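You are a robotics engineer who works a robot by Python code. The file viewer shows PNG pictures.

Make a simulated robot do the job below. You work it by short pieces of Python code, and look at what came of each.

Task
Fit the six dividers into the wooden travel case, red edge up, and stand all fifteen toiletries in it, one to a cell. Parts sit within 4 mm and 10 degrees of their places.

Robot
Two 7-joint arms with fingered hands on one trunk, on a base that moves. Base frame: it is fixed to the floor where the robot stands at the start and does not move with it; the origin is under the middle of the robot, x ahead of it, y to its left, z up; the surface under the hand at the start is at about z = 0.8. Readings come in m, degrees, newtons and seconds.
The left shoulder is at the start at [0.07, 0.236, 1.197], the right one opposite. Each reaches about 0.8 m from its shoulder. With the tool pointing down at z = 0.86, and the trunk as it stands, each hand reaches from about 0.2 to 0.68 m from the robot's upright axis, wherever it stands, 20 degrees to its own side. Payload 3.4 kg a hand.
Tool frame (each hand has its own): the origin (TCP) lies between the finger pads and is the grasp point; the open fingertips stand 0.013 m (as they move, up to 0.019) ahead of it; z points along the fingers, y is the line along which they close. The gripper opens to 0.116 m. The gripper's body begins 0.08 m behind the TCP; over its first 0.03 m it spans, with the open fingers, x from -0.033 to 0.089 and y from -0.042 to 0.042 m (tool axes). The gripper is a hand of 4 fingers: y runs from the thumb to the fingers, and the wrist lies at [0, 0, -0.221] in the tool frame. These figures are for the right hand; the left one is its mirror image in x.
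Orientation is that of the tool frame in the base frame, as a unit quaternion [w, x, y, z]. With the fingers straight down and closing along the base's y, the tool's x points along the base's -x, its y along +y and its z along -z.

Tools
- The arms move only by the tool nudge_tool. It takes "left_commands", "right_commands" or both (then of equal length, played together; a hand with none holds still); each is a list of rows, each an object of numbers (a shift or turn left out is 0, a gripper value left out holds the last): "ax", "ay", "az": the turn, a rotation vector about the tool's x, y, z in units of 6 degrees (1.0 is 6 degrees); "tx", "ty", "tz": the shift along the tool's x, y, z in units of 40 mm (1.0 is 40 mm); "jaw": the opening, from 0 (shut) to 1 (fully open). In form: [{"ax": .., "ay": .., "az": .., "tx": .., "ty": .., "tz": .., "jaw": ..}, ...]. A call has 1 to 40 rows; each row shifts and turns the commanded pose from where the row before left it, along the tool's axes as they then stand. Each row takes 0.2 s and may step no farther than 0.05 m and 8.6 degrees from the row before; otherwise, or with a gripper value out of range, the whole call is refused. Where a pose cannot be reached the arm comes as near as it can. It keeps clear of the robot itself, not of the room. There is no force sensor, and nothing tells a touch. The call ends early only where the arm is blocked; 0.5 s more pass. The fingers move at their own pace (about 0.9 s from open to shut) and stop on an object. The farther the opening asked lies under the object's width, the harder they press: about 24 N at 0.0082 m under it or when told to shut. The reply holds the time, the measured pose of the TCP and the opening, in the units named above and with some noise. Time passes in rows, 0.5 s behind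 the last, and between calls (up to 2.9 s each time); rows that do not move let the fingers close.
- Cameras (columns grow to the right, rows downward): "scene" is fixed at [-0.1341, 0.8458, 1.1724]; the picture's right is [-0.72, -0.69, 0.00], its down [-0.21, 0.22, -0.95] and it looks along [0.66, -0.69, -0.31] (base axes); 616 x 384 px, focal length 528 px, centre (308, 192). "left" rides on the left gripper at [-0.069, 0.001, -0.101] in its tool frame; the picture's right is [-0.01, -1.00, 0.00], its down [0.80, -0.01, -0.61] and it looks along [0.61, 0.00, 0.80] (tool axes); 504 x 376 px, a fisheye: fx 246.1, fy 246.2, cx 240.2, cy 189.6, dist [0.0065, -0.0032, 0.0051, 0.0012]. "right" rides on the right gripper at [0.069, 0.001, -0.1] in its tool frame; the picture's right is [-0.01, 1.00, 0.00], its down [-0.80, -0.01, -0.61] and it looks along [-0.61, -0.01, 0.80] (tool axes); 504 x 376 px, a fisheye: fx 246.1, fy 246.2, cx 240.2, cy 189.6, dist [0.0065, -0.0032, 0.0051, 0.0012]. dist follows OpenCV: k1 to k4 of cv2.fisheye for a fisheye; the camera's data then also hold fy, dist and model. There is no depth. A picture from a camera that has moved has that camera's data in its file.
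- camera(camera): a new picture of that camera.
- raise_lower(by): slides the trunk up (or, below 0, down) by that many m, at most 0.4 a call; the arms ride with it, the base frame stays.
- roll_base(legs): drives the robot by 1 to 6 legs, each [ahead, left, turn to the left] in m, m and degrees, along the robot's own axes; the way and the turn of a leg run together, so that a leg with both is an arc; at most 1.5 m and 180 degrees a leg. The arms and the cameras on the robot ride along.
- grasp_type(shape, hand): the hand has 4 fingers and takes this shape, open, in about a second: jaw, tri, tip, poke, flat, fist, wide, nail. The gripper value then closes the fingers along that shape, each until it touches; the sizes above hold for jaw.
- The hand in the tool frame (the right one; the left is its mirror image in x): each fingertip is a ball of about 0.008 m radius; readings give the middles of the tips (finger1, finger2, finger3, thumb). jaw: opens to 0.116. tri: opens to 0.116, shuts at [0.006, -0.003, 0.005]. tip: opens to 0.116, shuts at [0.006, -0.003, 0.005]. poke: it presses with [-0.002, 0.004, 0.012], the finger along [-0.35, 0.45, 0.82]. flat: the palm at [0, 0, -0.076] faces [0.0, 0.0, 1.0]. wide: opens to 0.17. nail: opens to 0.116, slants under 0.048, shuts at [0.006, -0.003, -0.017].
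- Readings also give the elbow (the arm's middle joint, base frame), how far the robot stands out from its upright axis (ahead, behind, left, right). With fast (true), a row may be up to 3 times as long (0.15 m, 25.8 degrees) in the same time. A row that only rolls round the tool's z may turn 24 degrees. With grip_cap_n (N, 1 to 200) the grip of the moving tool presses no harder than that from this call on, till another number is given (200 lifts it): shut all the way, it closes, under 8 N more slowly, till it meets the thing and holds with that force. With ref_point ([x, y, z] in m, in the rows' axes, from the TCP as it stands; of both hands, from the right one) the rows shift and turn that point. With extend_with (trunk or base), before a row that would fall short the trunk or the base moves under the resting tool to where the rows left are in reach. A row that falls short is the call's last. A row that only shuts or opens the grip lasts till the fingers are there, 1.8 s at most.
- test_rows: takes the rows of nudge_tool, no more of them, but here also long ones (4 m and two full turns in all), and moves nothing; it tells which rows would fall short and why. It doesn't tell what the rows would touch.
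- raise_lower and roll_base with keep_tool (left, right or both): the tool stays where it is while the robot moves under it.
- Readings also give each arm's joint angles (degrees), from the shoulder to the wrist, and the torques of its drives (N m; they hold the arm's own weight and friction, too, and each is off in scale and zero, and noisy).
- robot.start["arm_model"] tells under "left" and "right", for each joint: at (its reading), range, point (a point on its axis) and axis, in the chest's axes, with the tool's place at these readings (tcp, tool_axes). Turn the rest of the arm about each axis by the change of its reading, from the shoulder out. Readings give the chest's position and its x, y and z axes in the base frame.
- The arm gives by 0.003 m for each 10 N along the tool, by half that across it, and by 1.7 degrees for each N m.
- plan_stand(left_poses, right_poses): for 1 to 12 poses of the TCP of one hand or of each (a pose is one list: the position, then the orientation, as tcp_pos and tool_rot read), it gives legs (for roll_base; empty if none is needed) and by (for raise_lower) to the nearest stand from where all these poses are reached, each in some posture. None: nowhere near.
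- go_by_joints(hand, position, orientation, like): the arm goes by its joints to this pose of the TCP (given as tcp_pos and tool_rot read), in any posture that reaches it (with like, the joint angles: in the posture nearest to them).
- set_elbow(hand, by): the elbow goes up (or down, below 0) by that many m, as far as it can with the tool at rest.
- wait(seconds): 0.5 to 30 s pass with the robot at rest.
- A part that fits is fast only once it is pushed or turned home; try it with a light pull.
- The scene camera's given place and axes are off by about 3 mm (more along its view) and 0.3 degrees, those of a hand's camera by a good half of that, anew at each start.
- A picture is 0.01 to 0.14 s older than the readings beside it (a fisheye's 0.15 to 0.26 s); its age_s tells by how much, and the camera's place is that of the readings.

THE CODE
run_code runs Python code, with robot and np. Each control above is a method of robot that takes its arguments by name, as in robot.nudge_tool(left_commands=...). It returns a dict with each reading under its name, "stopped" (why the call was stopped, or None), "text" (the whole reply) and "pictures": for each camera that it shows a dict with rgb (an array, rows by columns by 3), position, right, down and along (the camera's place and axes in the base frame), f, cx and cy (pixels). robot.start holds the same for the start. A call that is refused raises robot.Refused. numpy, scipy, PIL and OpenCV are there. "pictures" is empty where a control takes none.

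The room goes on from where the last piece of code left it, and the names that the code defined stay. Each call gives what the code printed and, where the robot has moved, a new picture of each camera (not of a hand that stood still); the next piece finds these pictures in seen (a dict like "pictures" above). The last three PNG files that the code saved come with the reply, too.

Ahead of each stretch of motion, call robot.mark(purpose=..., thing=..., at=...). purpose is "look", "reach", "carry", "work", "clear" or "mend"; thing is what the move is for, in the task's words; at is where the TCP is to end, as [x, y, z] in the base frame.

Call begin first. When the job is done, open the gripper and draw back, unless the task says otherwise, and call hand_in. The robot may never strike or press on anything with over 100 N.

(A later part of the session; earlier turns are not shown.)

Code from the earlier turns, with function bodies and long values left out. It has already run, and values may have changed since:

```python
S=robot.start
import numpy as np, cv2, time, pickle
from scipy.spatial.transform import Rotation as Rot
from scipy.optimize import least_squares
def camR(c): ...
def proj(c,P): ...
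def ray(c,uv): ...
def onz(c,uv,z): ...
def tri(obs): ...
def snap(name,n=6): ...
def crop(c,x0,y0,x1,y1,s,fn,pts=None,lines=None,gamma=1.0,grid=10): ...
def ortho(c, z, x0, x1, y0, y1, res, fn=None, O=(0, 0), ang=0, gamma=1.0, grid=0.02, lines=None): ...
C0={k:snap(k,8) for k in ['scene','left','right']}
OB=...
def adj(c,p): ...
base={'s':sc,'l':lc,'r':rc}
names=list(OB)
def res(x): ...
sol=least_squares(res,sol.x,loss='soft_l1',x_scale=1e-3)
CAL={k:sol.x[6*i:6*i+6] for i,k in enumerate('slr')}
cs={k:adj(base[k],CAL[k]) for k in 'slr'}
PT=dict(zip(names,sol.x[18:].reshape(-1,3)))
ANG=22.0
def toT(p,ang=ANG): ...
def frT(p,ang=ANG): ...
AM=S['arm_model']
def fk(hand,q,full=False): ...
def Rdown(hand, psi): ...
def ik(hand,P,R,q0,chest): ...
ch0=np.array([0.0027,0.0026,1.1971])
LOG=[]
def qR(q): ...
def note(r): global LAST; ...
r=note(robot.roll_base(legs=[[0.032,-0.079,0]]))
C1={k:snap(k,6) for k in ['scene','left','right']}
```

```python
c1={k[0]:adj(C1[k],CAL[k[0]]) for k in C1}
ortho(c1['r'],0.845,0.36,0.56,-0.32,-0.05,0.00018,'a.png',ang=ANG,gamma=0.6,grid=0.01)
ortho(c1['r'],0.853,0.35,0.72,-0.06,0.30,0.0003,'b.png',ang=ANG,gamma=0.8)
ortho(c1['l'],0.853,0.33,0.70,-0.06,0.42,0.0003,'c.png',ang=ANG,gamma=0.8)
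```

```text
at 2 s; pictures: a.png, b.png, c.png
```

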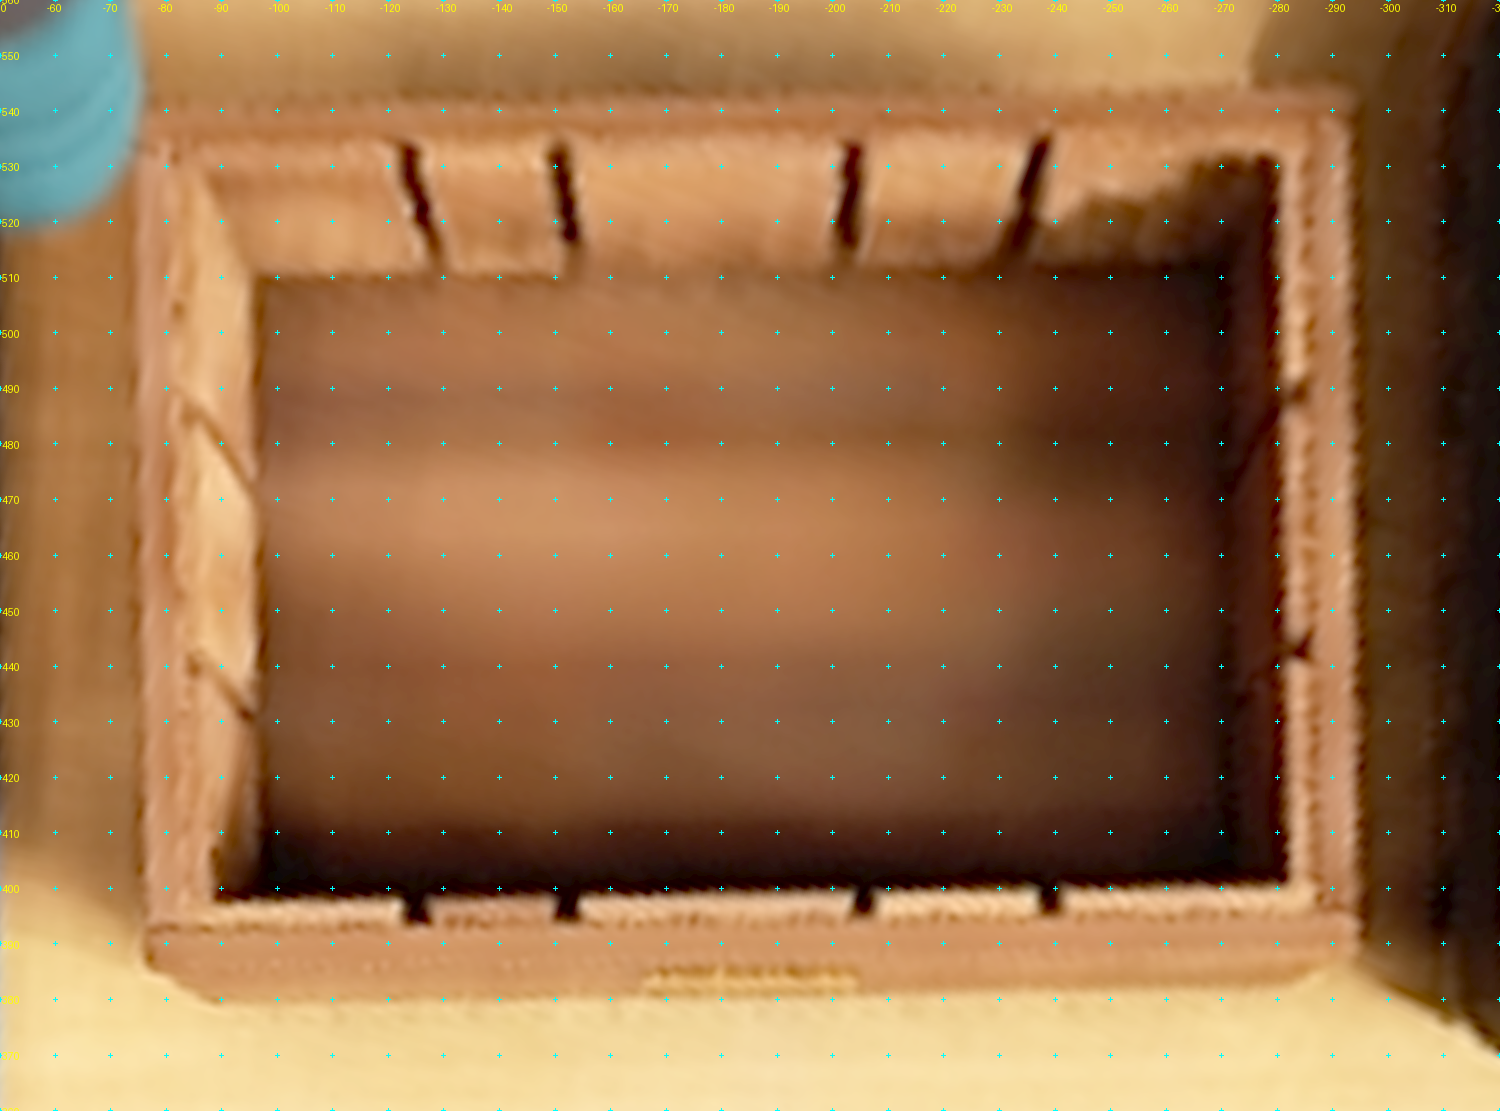

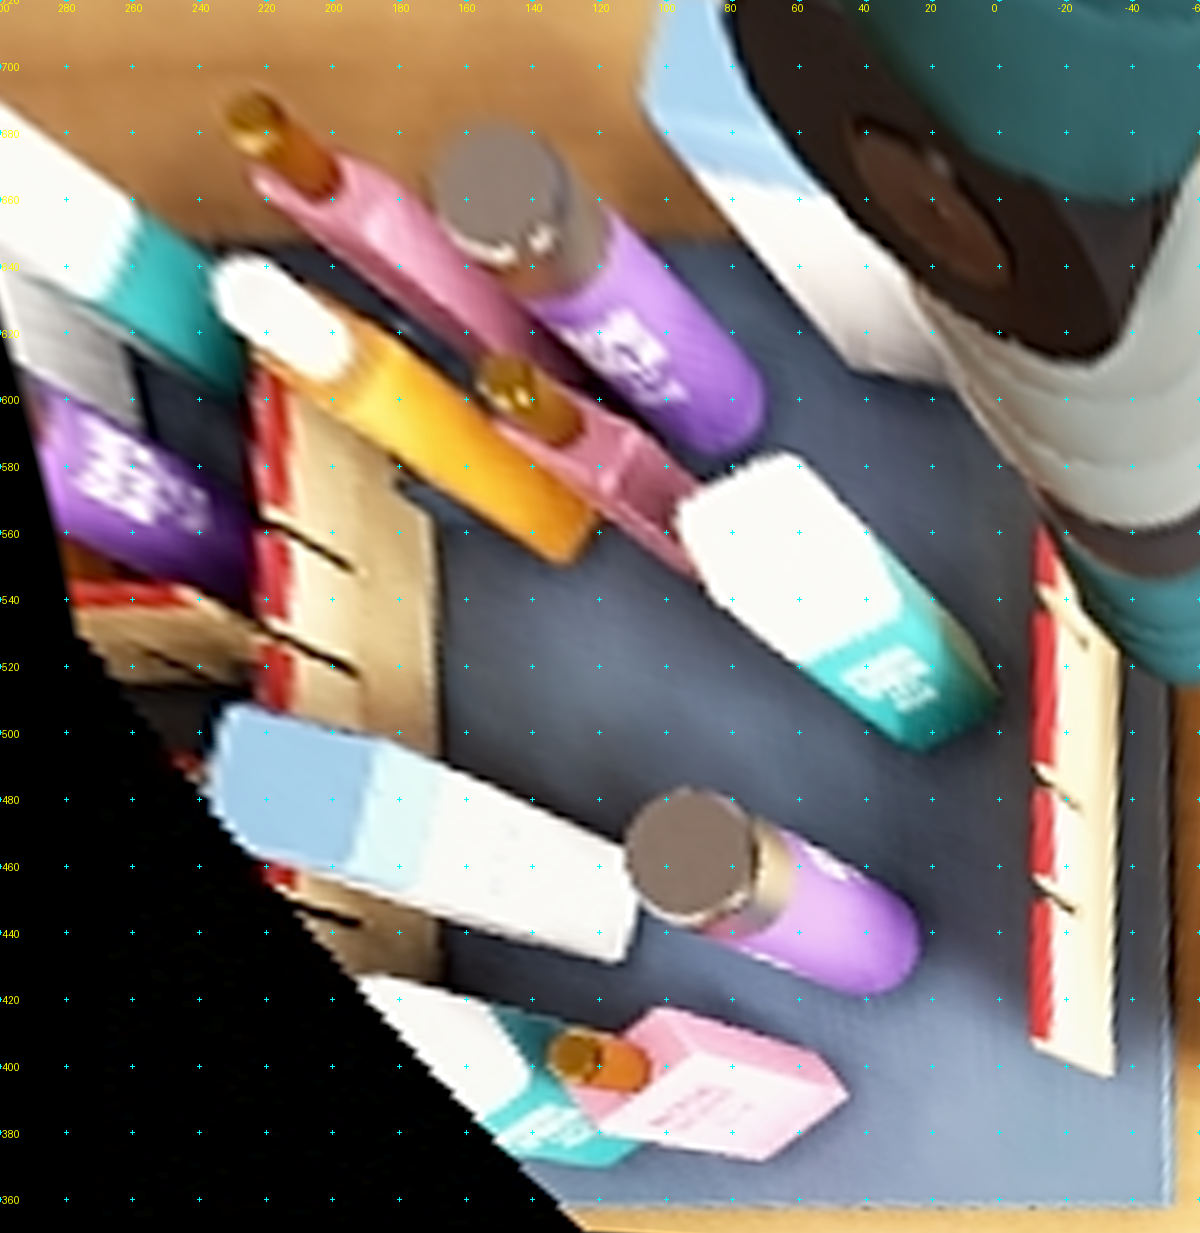

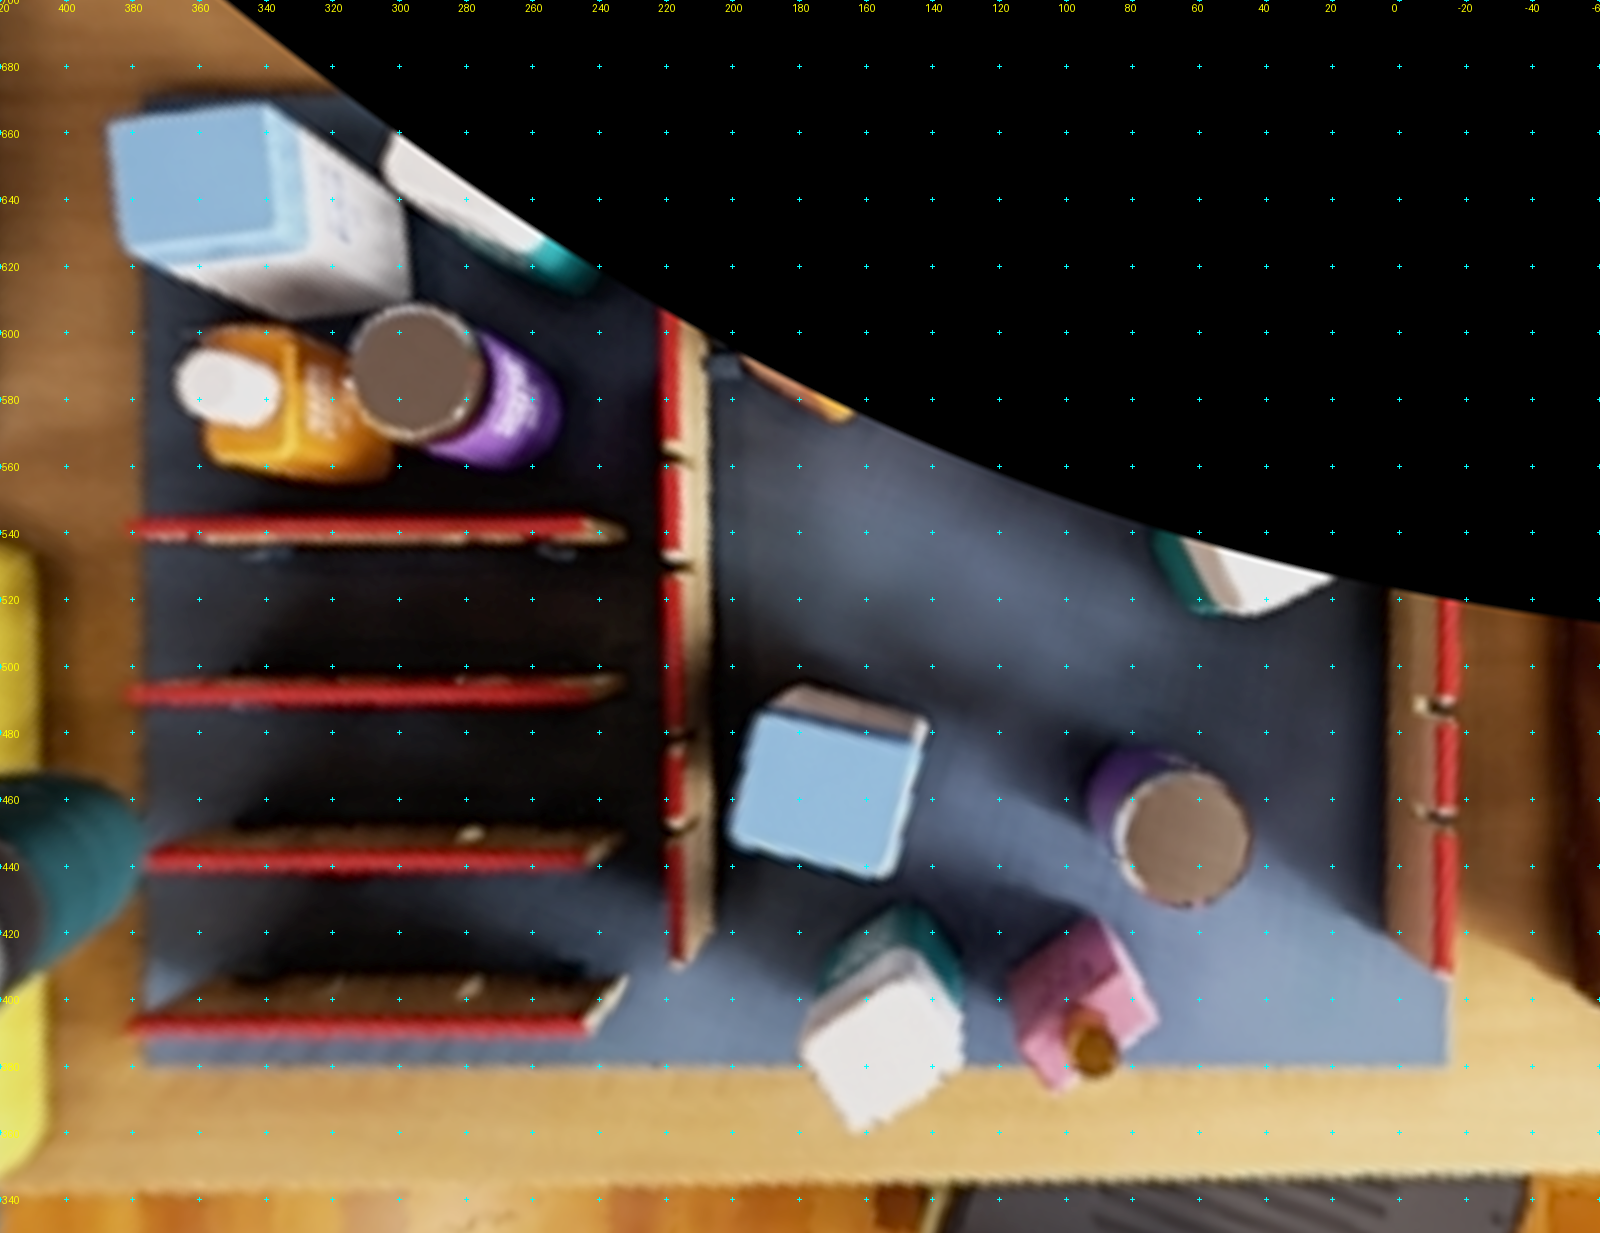

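```python
from scipy.spatial.transform import Slerp
MOUNT={}
for h in ['left','right']:
    ts=[];Rs=[]
    for L,cc in [(LOG[0],C0),(LOG[1],C1)]:
        Rt=qR(L[h+'_tool_rot']); c=cc[h]
        ts.append(Rt.T@(c['position']-np.array(L[h+'_tcp_pos']))); Rs.append(Rt.T@camR(c).T)
    print(h,ts); print(np.mean(Rs,0).T)
    MOUNT[h]=(np.array([-0.069,0.001,-0.101]) if h=='left' else np.array([0.069,0.001,-0.1]),Rot.from_matrix(np.array(Rs)).mean().as_matrix())
def vcam(h,P,R):
    c={k:v for k,v in C0[h].items()}; c['position']=P+R@MOUNT[h][0]; c['right'],c['down'],c['along']=(R@MOUNT[h][1]).T; return c
def pose_from_cam(h,c):
    R=camR(c).T@MOUNT[h][1].T; return c['position']-R@MOUNT[h][0],R
corn=np.array([frT((u,v,.845)) for u,v in [(.386,-.078),(.54,-.076),(.542,-.294),(.388,-.296)]])
chest=np.array([0.0333,-0.0782,1.198])
for P,psi,roll,pitch in [((0.53,-0.23,0.94),180,35,0),((0.52,-0.23,0.93),200,35,10),((0.50,-0.23,0.93),210,30,20),((0.50,-0.23,0.93),225,25,30),((0.48,-0.22,0.93),235,10,35)]:
    R=Rdown('right',psi)@Rot.from_euler('xy',[-roll,-pitch],degrees=True).as_matrix()
    P=np.array(P); c=vcam('right',P,R); q,e=ik('right',P,R,LAST['right_joint angles'],chest)
    print(P,psi,roll,pitch,'z',R[:,2],'cam',toT(c['position']),'tcpT',toT(P),'d',np.linalg.norm(c['position']-corn.mean(0)).round(3)); print('   ',proj(c,corn).round().tolist(),q.round(),round(e,1),fk('right',q,True)[2][3]+chest)
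```

```text
left [array([-0.0674,  0.0014, -0.1016]), array([-0.0705,  0.0011, -0.1026])]
[[-0.0104 -0.9999  0.0004]
 [ 0.7952 -0.0085 -0.6062]
 [ 0.6062 -0.006   0.7953]]
right [array([ 0.0679, -0.0005, -0.1   ]), array([ 0.0688,  0.0023, -0.1008])]
[[-0.0097  1.      0.0003]
 [-0.7939 -0.0075 -0.608 ]
 [-0.608  -0.0061  0.7939]]
[ 0.53 -0.23  0.94] 180 35 0 z [ 0.      0.5736 -0.8192] cam [ 0.3201 -0.4384  1.0225] tcpT [ 0.4052 -0.4118  0.94  ] d 0.34
    [[377.0, -6.0], [382.0, 83.0], [301.0, 155.0], [271.0, 39.0]] [ 46.  45. -43.  93.  90. -83. -56.] 0.0 [ 0.2639 -0.4964  1.0694]
[ 0.52 -0.23  0.93] 200 35 10 z [-0.0625  0.5876 -0.8067] cam [ 0.3118 -0.4617  0.9993] tcpT [ 0.396 -0.408  0.93 ] d 0.351
    [[386.0, 65.0], [357.0, 143.0], [268.0, 188.0], [288.0, 74.0]] [ 45.  44. -43.  91.  92. -85. -80.] 0.0 [ 0.2631 -0.4929  1.0636]
[ 0.5  -0.23  0.93] 210 30 20 z [ 0.0065  0.5811 -0.8138] cam [ 0.2906 -0.4624  0.9883] tcpT [ 0.3774 -0.4006  0.93  ] d 0.356
    [[384.0, 101.0], [337.0, 165.0], [242.0, 193.0], [287.0, 96.0]] [ 41.  51. -43. 102.  91. -79. -90.] 0.0 [ 0.2403 -0.5154  1.0697]
[ 0.5  -0.23  0.93] 225 25 30 z [ 0.0216  0.6193 -0.7849] cam [ 0.2967 -0.4798  0.9744] tcpT [ 0.3774 -0.4006  0.93  ] d 0.362
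    [[365.0, 128.0], [304.0, 175.0], [210.0, 183.0], [283.0, 103.0]] [  37.   51.  -39.  102.   92.  -77. -108.] 0.0 [ 0.2324 -0.5158  1.0621]
[ 0.48 -0.22  0.93] 235 10 35 z [ 0.1817  0.5623 -0.8067] cam [ 0.2767 -0.4591  0.9712] tcpT [ 0.3626 -0.3838  0.93  ] d 0.354
    [[371.0, 154.0], [301.0, 186.0], [201.0, 173.0], [283.0, 112.0]] [  46.   64.  -57.  117.   87.  -59. -105.] 0.0 [ 0.2148 -0.5503  1.1096]
at 2 s; pictures: none, as the robot has not moved
```

```python
def Rlook(h,az,tilt):
    # tool axis leans by tilt toward azimuth az, camera on the upper side
    a=np.radians(az); ax=np.array([np.sin(a),-np.cos(a),0])
    return Rot.from_rotvec(ax*np.radians(tilt)).as_matrix()@Rdown(h,az)
for PTt,az,tilt in [((0.385,-0.345,0.90),85,55),((0.36,-0.32,0.89),70,55),((0.345,-0.30,0.885),62,55),((0.40,-0.36,0.90),95,55),((0.36,-0.33,0.90),72,50)]:
    R=Rlook('right',az,tilt); P=frT(PTt); c=vcam('right',P,R); q,e=ik('right',P,R,[20,40,-30,110,90,-40,60],chest)
    print(PTt,az,tilt,'z',R[:,2],'cam',toT(c['position']),'d',np.linalg.norm(c['position']-corn.mean(0)).round(3)); print('   ',proj(c,corn).round().tolist(),q.round(),round(e,1),fk('right',q,True)[2][3]+chest, 'wrist',toT(P-0.221*R[:,2]))
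```

```text
(0.385, -0.345, 0.9) 85 55 z [ 0.0714  0.816  -0.5736] cam [ 0.3667 -0.3832  1.0139] d 0.277
    [[145.0, 20.0], [250.0, -13.0], [359.0, 86.0], [215.0, 148.0]] [ 23.  45. -34. 102.  97. -64.  28.] 0.0 [ 0.2013 -0.4996  1.0193] wrist [ 0.3028 -0.5063  1.0268]
(0.36, -0.32, 0.89) 70 55 z [ 0.2802  0.7698 -0.5736] cam [ 0.3324 -0.3521  1.0039] d 0.265
    [[117.0, 36.0], [217.0, -16.0], [357.0, 62.0], [247.0, 152.0]] [ 11.  54. -36. 119.  81. -43.  50.] 0.0 [ 0.1573 -0.527   1.0306] wrist [ 0.2389 -0.4545  1.0168]
(0.345, -0.3, 0.885) 62 55 z [ 0.3846  0.7233 -0.5736] cam [ 0.3132 -0.328   0.9989] d 0.258
    [[109.0, 45.0], [204.0, -15.0], [358.0, 51.0], [275.0, 150.0]] [  1.  52. -32. 127.  60. -40.  68.] 0.0 [ 0.128  -0.5211  1.0165] wrist [ 0.2063 -0.4164  1.0118]
(0.4, -0.36, 0.9) 95 55 z [-0.0714  0.816  -0.5736] cam [ 0.3886 -0.4008  1.0139] d 0.283
    [[167.0, 7.0], [275.0, -12.0], [362.0, 95.0], [202.0, 134.0]] [ 31.  39. -35.  88. 100. -77.  16.] 0.0 [ 0.2372 -0.4746  1.0193] wrist [ 0.3471 -0.5331  1.0268]
(0.36, -0.33, 0.9) 72 50 z [ 0.2367  0.7286 -0.6428] cam [ 0.34   -0.3553  1.0171] d 0.271
    [[119.0, 22.0], [220.0, -29.0], [354.0, 55.0], [239.0, 141.0]] [ 16.  54. -36. 119.  80. -51.  53.] 0.0 [ 0.1715 -0.5286  1.0383] wrist [ 0.2512 -0.4597  1.0421]
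at 2 s; pictures: none, as the robot has not moved
```

```python
def densify(keys,rad):
    # keys: list of (P,R,jaw); rounded corners; returns dense arrays
    Ps=np.array([k[0] for k in keys],float); n=len(keys)
    sl=Slerp(np.arange(n),Rot.from_matrix(np.array([k[1] for k in keys]))); J=[k[2] for k in keys]
    L=np.linalg.norm(np.diff(Ps,axis=0),axis=1)
    s=np.linspace(0,n-1,200*(n-1)+1); P=np.stack([np.interp(s,np.arange(n),Ps[:,i]) for i in range(3)],1)
    for i in range(1,n-1):
        r=rad[i-1] if np.ndim(rad) else rad
        if r<=0 or min(L[i-1],L[i])<1e-6: continue
        fa=min(r/L[i-1],.5); fb=min(r/L[i],.5)
        A=Ps[i]+(Ps[i-1]-Ps[i])*fa; B=Ps[i]+(Ps[i+1]-Ps[i])*fb
        m=(s>=i-fa)&(s<=i+fb); t=np.where(s[m]<i,(s[m]-(i-fa))/fa*.5,.5+(s[m]-i)/fb*.5)[:,None]
        P[m]=(1-t)**2*A+2*t*(1-t)*Ps[i]+t**2*B
    return s,P,sl,J
def plan(keys,v=0.04,w=7.5,rad=0.03,N=None,v0=0.012,v1=0.008,acc=0.35):
    s,P,sl,J=densify(keys,rad); R=sl(s)
    dp=np.linalg.norm(np.diff(P,axis=0),axis=1); da=np.degrees((R[:-1].inv()*R[1:]).magnitude())
    d=np.maximum(dp,da/w*v); cum=np.r_[0,np.cumsum(d)]; mid=(cum[1:]+cum[:-1])/2
    vv=np.minimum(v,np.minimum(v0+acc*mid,v1+acc*(cum[-1]-mid)))
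    T=np.r_[0,np.cumsum(d/vv+1e-9)]
    n=N or max(1,int(np.ceil(T[-1])))
    si=np.interp(np.linspace(0,T[-1],n+1),T,s); si[-1]=s[-1]
    Pi=np.stack([np.interp(si,s,P[:,i]) for i in range(3)],1); Ri=sl(si).as_matrix(); Ji=np.interp(si,np.arange(len(keys)),J)
    rows=[]
    for i in range(n):
        t=Ri[i].T@(Pi[i+1]-Pi[i])/0.04; a=np.degrees(Rot.from_matrix(Ri[i].T@Ri[i+1]).as_rotvec())/6
        rows.append(dict(tx=float(t[0]),ty=float(t[1]),tz=float(t[2]),ax=float(a[0]),ay=float(a[1]),az=float(a[2]),jaw=float(np.clip(Ji[i+1],0,1))))
    return rows
def RT(psiT,h='left'): return Rdown(h,psiT+ANG)
def show(r,h='left'):
    P=np.array(r[h+'_tcp_pos']); R=qR(r[h+'_tool_rot'])
    print(h,'t',r['time_s'],'stopped',r['stopped'],'T',np.round(toT(P)*1000,1),'open',r[h+'_opening'],'q',r[h+'_joint angles'],'elbow',r[h+'_elbow'])
CMD={'left':[np.array([0.3617,0.3208,1.1065]),Rdown('left',0),1.0],'right':[np.array([0.4418,-0.0465,1.0703]),Rdown('right',180),1.0]}
for h in CMD:
    P,R=pose_from_cam(h,C1[h]); print(h,P,Rot.from_matrix(CMD[h][1].T@R).as_rotvec()*57.3); CMD[h][0]=P; CMD[h][1]=R
kr=[tuple(CMD['right']),(frT((0.35,-0.335,0.895)),Rlook('right',70,68),1.0)]
kl=[tuple(CMD['left']),(frT((0.539,-0.016,0.935)),RT(-1.2),0.16)]
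rr=plan(kr); rl=plan(kl,N=len(rr)); print(len(rr))
t=robot.test_rows(left_commands=rl,right_commands=rr); print(t['text'])
```

```text
left [0.3616 0.3206 1.1077] [ 0.212   0.1061 -0.0532]
right [ 0.4424 -0.0466  1.0708] [ 0.162   0.0821 -0.1207]
21
every row is in reach
left fingertips at the last pose, as now bent (base frame): [[0.499, 0.253, 0.93], [0.464, 0.24, 0.93], [0.51, 0.116, 0.929], [0.546, 0.13, 0.929]]
right fingertips at the last pose, as now bent (base frame): [[0.515, -0.193, 0.911], [0.511, -0.207, 0.875], [0.387, -0.161, 0.875], [0.391, -0.148, 0.91]]
at 2 s; pictures: scene
```

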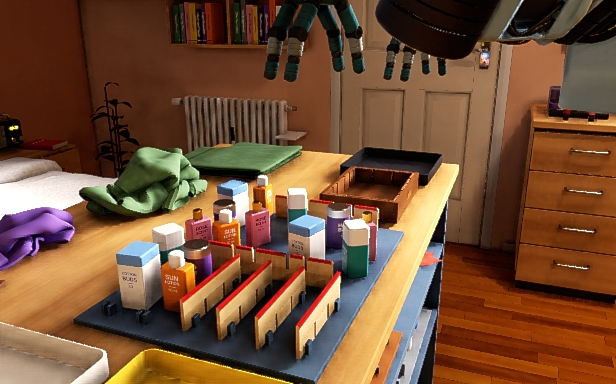

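```python
robot.mark(purpose='reach',thing='first long divider',at=frT((0.539,-0.016,0.843)).tolist())
r=note(robot.nudge_tool(left_commands=rl,right_commands=rr))
CMD['left']=list(kl[-1]); CMD['right']=list(kr[-1])
print(r['text'])
C2={k:snap(k,6) for k in ['scene','left','right']}
def err(h,c):
    P,R=pose_from_cam(h,c); return np.round(toT(P-CMD[h][0])*1000,2),np.round(toT(np.degrees(Rot.from_matrix(R@CMD[h][1].T).as_rotvec())),2)
for h in ['left','right']:
    print(h,'cam-vs-cmd',err(h,C2[h]),'tcp-vs-cmd',toT(np.array(r[h+'_tcp_pos'])-CMD[h][0])*1000)
    print(r['pictures'][h]['position'] if h in r['pictures'] else None,C2[h]['position'])
crop(C2['left'],0,0,504,376,3,'a.png',grid=20)
crop(C2['right'],0,0,504,376,3,'b.png',grid=20)
crop(C2['scene'],200,40,460,260,6,'c.png',grid=20)
```

```text
time_s: 7.5
left_tcp_pos: [0.5036, 0.1849, 0.9345]
left_tool_rot: [0.0, -0.179, 0.984, -0.002]
left_opening: 0.018
left_shape: jaw
left_fingertips: [[-0.0186, 0.0176, 0.0057], [0.019, 0.0167, 0.0046], [0.0194, -0.017, 0.0051], [-0.0188, -0.0167, 0.005]]
left_joint angles: [-57.0, 131.4, 40.4, 103.6, -73.0, 63.1, -27.9]
left_joint torques: [16.07, 2.56, 3.66, -1.18, -0.02, 0.08, 0.01]
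left_elbow: [0.2764, 0.3473, 1.2857]
right_tcp_pos: [0.4502, -0.1816, 0.8954]
right_tool_rot: [-0.322, 0.677, 0.476, 0.459]
right_opening: 0.1157
right_shape: jaw
right_fingertips: [[0.0192, 0.0658, 0.0046], [-0.0185, 0.0664, 0.0048], [-0.0188, -0.0666, 0.0046], [0.0187, -0.066, 0.0052]]
right_joint angles: [11.9, 64.7, -44.5, 115.7, 122.7, -26.6, 11.8]
right_joint torques: [8.1, 4.87, 5.46, 2.98, 0.17, 0.36, -0.06]
right_elbow: [0.1524, -0.5558, 1.0719]
left joints allow a turn about the tool's z of: [140.0, -200.0]
right joints allow a turn about the tool's z of: [190.0, -190.0]
trunk travel left (down, up): [-0.704, 0.236]
robot x, y, heading: [0.0319, -0.083, 0.1]
stands out: [0.565, 0.263, 0.507, 0.55]
chest position: [0.0354, -0.0818, 1.1967]
chest axes: [[1.0, 0.0015, -0.0022], [-0.0015, 1.0, 0.0], [0.0022, 0.0, 1.0]]
left cam-vs-cmd (array([-1.93, -1.69, -0.46]), array([-0.18,  0.03, -0.3 ])) tcp-vs-cmd [-2.8055 -1.2156 -0.5   ]
None [0.5688 0.2102 1.0355]
right cam-vs-cmd (array([-1.67, -1.86, -0.2 ]), array([ 0.2 , -0.33,  0.06])) tcp-vs-cmd [-0.6104 -2.0245  0.4   ]
None [ 0.4269 -0.2456  0.9958]
at 8 s; pictures: scene, right, left, a.png, b.png, c.png
```

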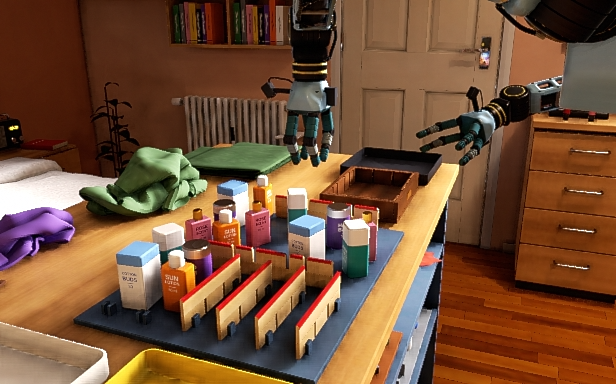

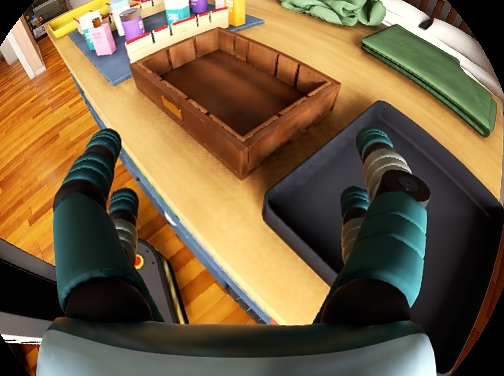

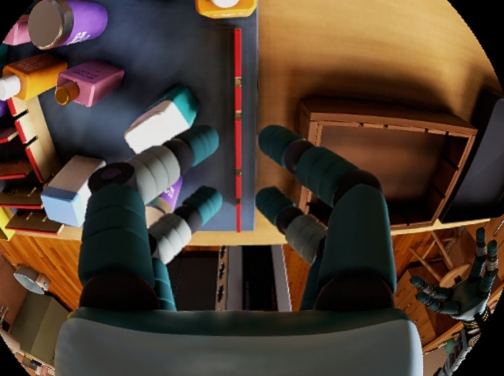

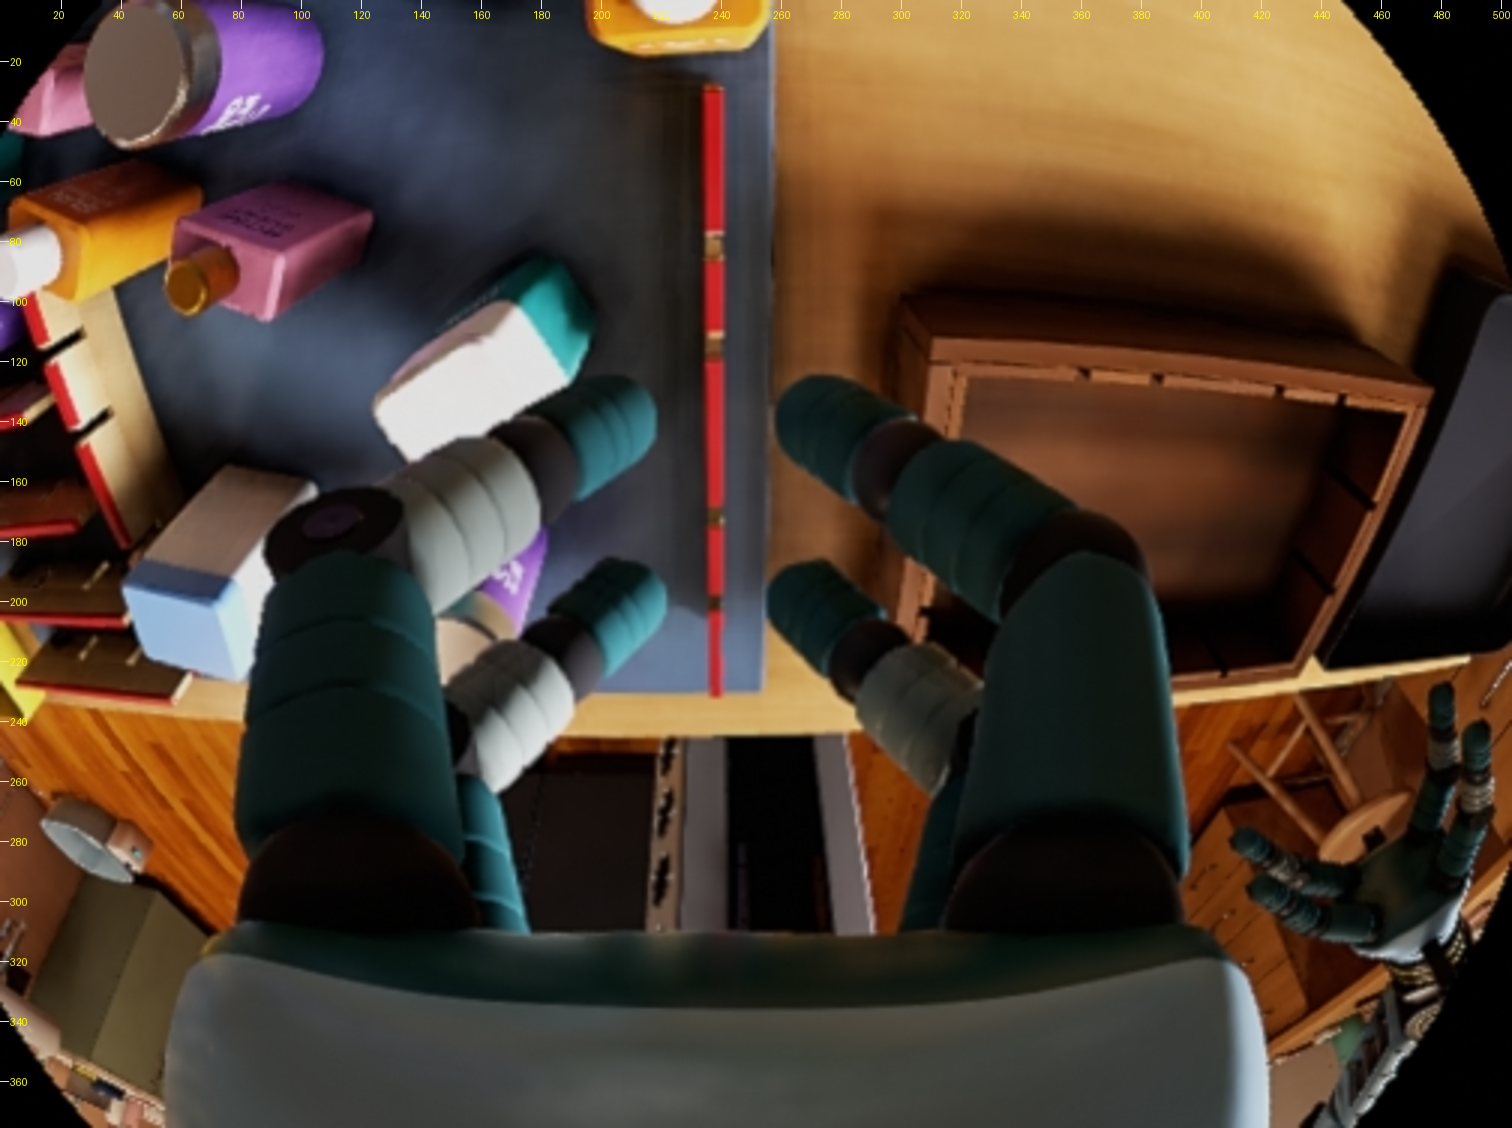

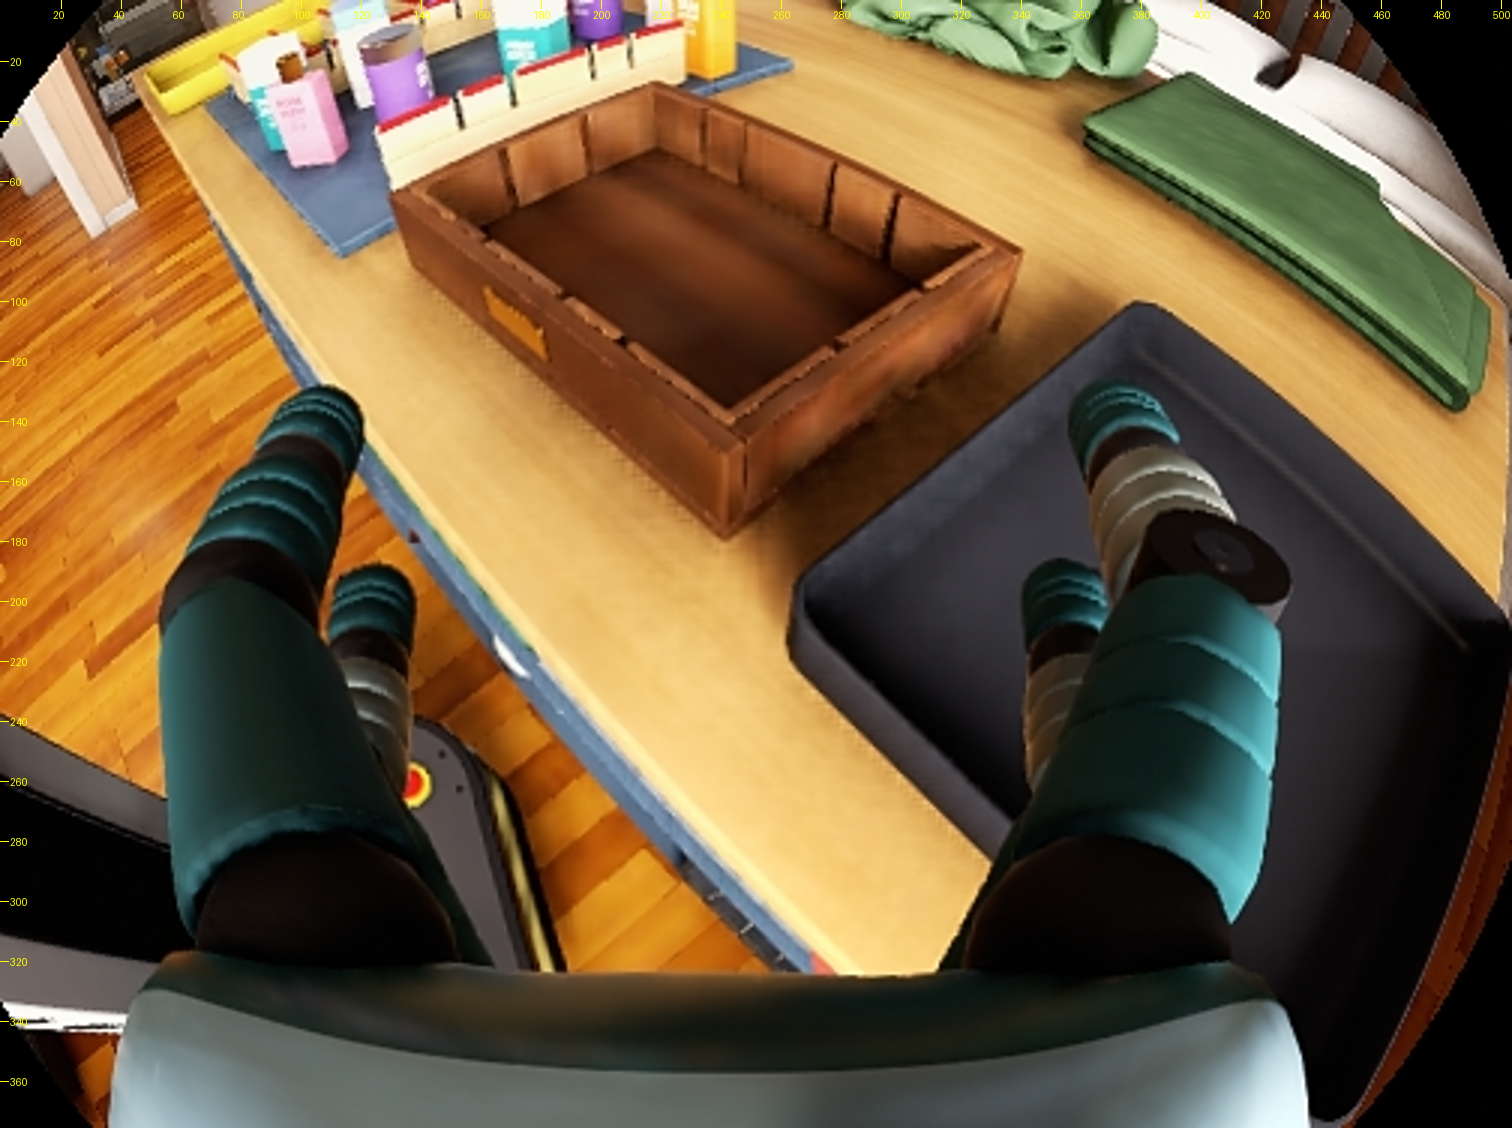

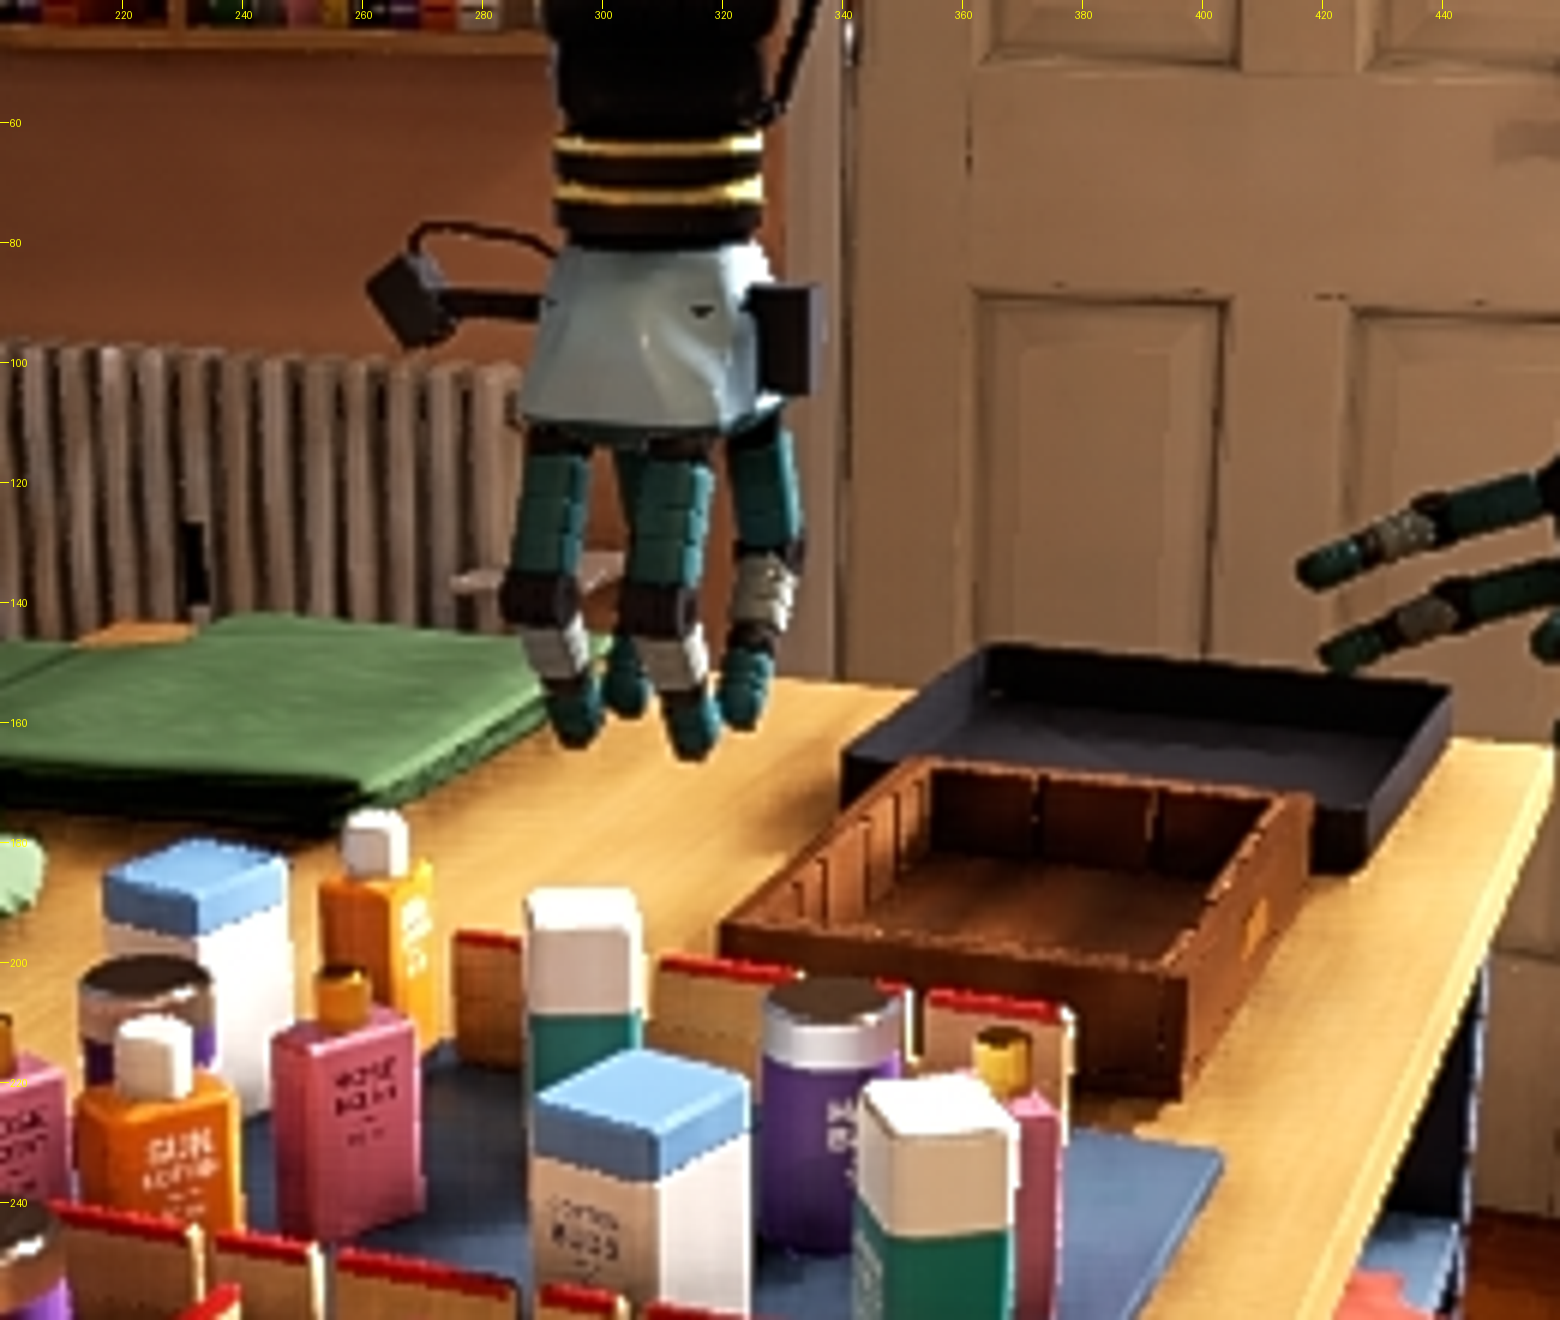

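```python
def toolcam(h,c):
    d=dict(c); d['position']=MOUNT[h][0].copy(); d['right'],d['down'],d['along']=MOUNT[h][1].T; return d
tc=toolcam('left',C2['left'])
def onx(c,uv,x,i=0):
    d=ray(c,uv); return c['position']+d*(x-c['position'][i])/d[i]
for n,uv,x in [('tipL',(205,139),-0.019),('tipR',(271,139),-.019),('dipL',(178,154),-.019),('pipL face',(111,173),-0.029),('pipL outer',(88,183),-.029),('proxL outer',(78,260),-.019),('proxR outer',(395,280),-.019),('pipR outer',(381,185),-.019),('midL outer',(135,158),-.019),('tipL edge',(218.3,139),-.019),('tipR edge',(257.5,139),-.019),('tip2L',(221.7,199),.019),('tip2R',(255.3,199),.019)]:
    print(n,np.round(onx(tc,uv,x)*1000,1))
for p in [(-0.0186,0.0176,0.0057),(0.019,0.0167,0.0046),(0.0194,-0.017,0.0051),(-0.0188,-0.0167,0.005)]: print(proj(tc,np.array(p)))
c2={k[0]:adj(C2[k],CAL[k[0]]) for k in C2}
ortho(c2['l'],0.853,0.39,0.66,-0.08,0.12,0.0002,'a.png',ang=ANG,gamma=0.7,grid=0.01)
ortho(c2['l'],0.887,0.48,0.68,-0.06,0.2,0.0002,'b.png',ang=ANG,gamma=0.9,grid=0.01)
crop(C2['right'],120,15,350,185,7,'c.png',gamma=0.65)
```

```text
tipL [-19.   17.1   3.6]
tipR [-19.  -14.    4.2]
dipL [-19.   27.  -10.8]
pipL face [-29.   42.5 -40.2]
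pipL outer [-29.   48.8 -45.8]
proxL outer [-19.   45.3 -68.1]
proxR outer [-19.  -39.7 -73.5]
pipR outer [-19.  -54.6 -31.7]
midL outer [-19.   46.1 -13.5]
tipL edge [-19.   10.8   3.5]
tipR edge [-19.   -7.6   3.9]
tip2L [19.  10.5  5.6]
tip2R [19.  -8.4  5.8]
[204.518  137.8898]
[210.6305 199.9986]
[270.5376 200.4683]
[276.3179 138.8298]
at 8 s; pictures: a.png, b.png, c.png
```

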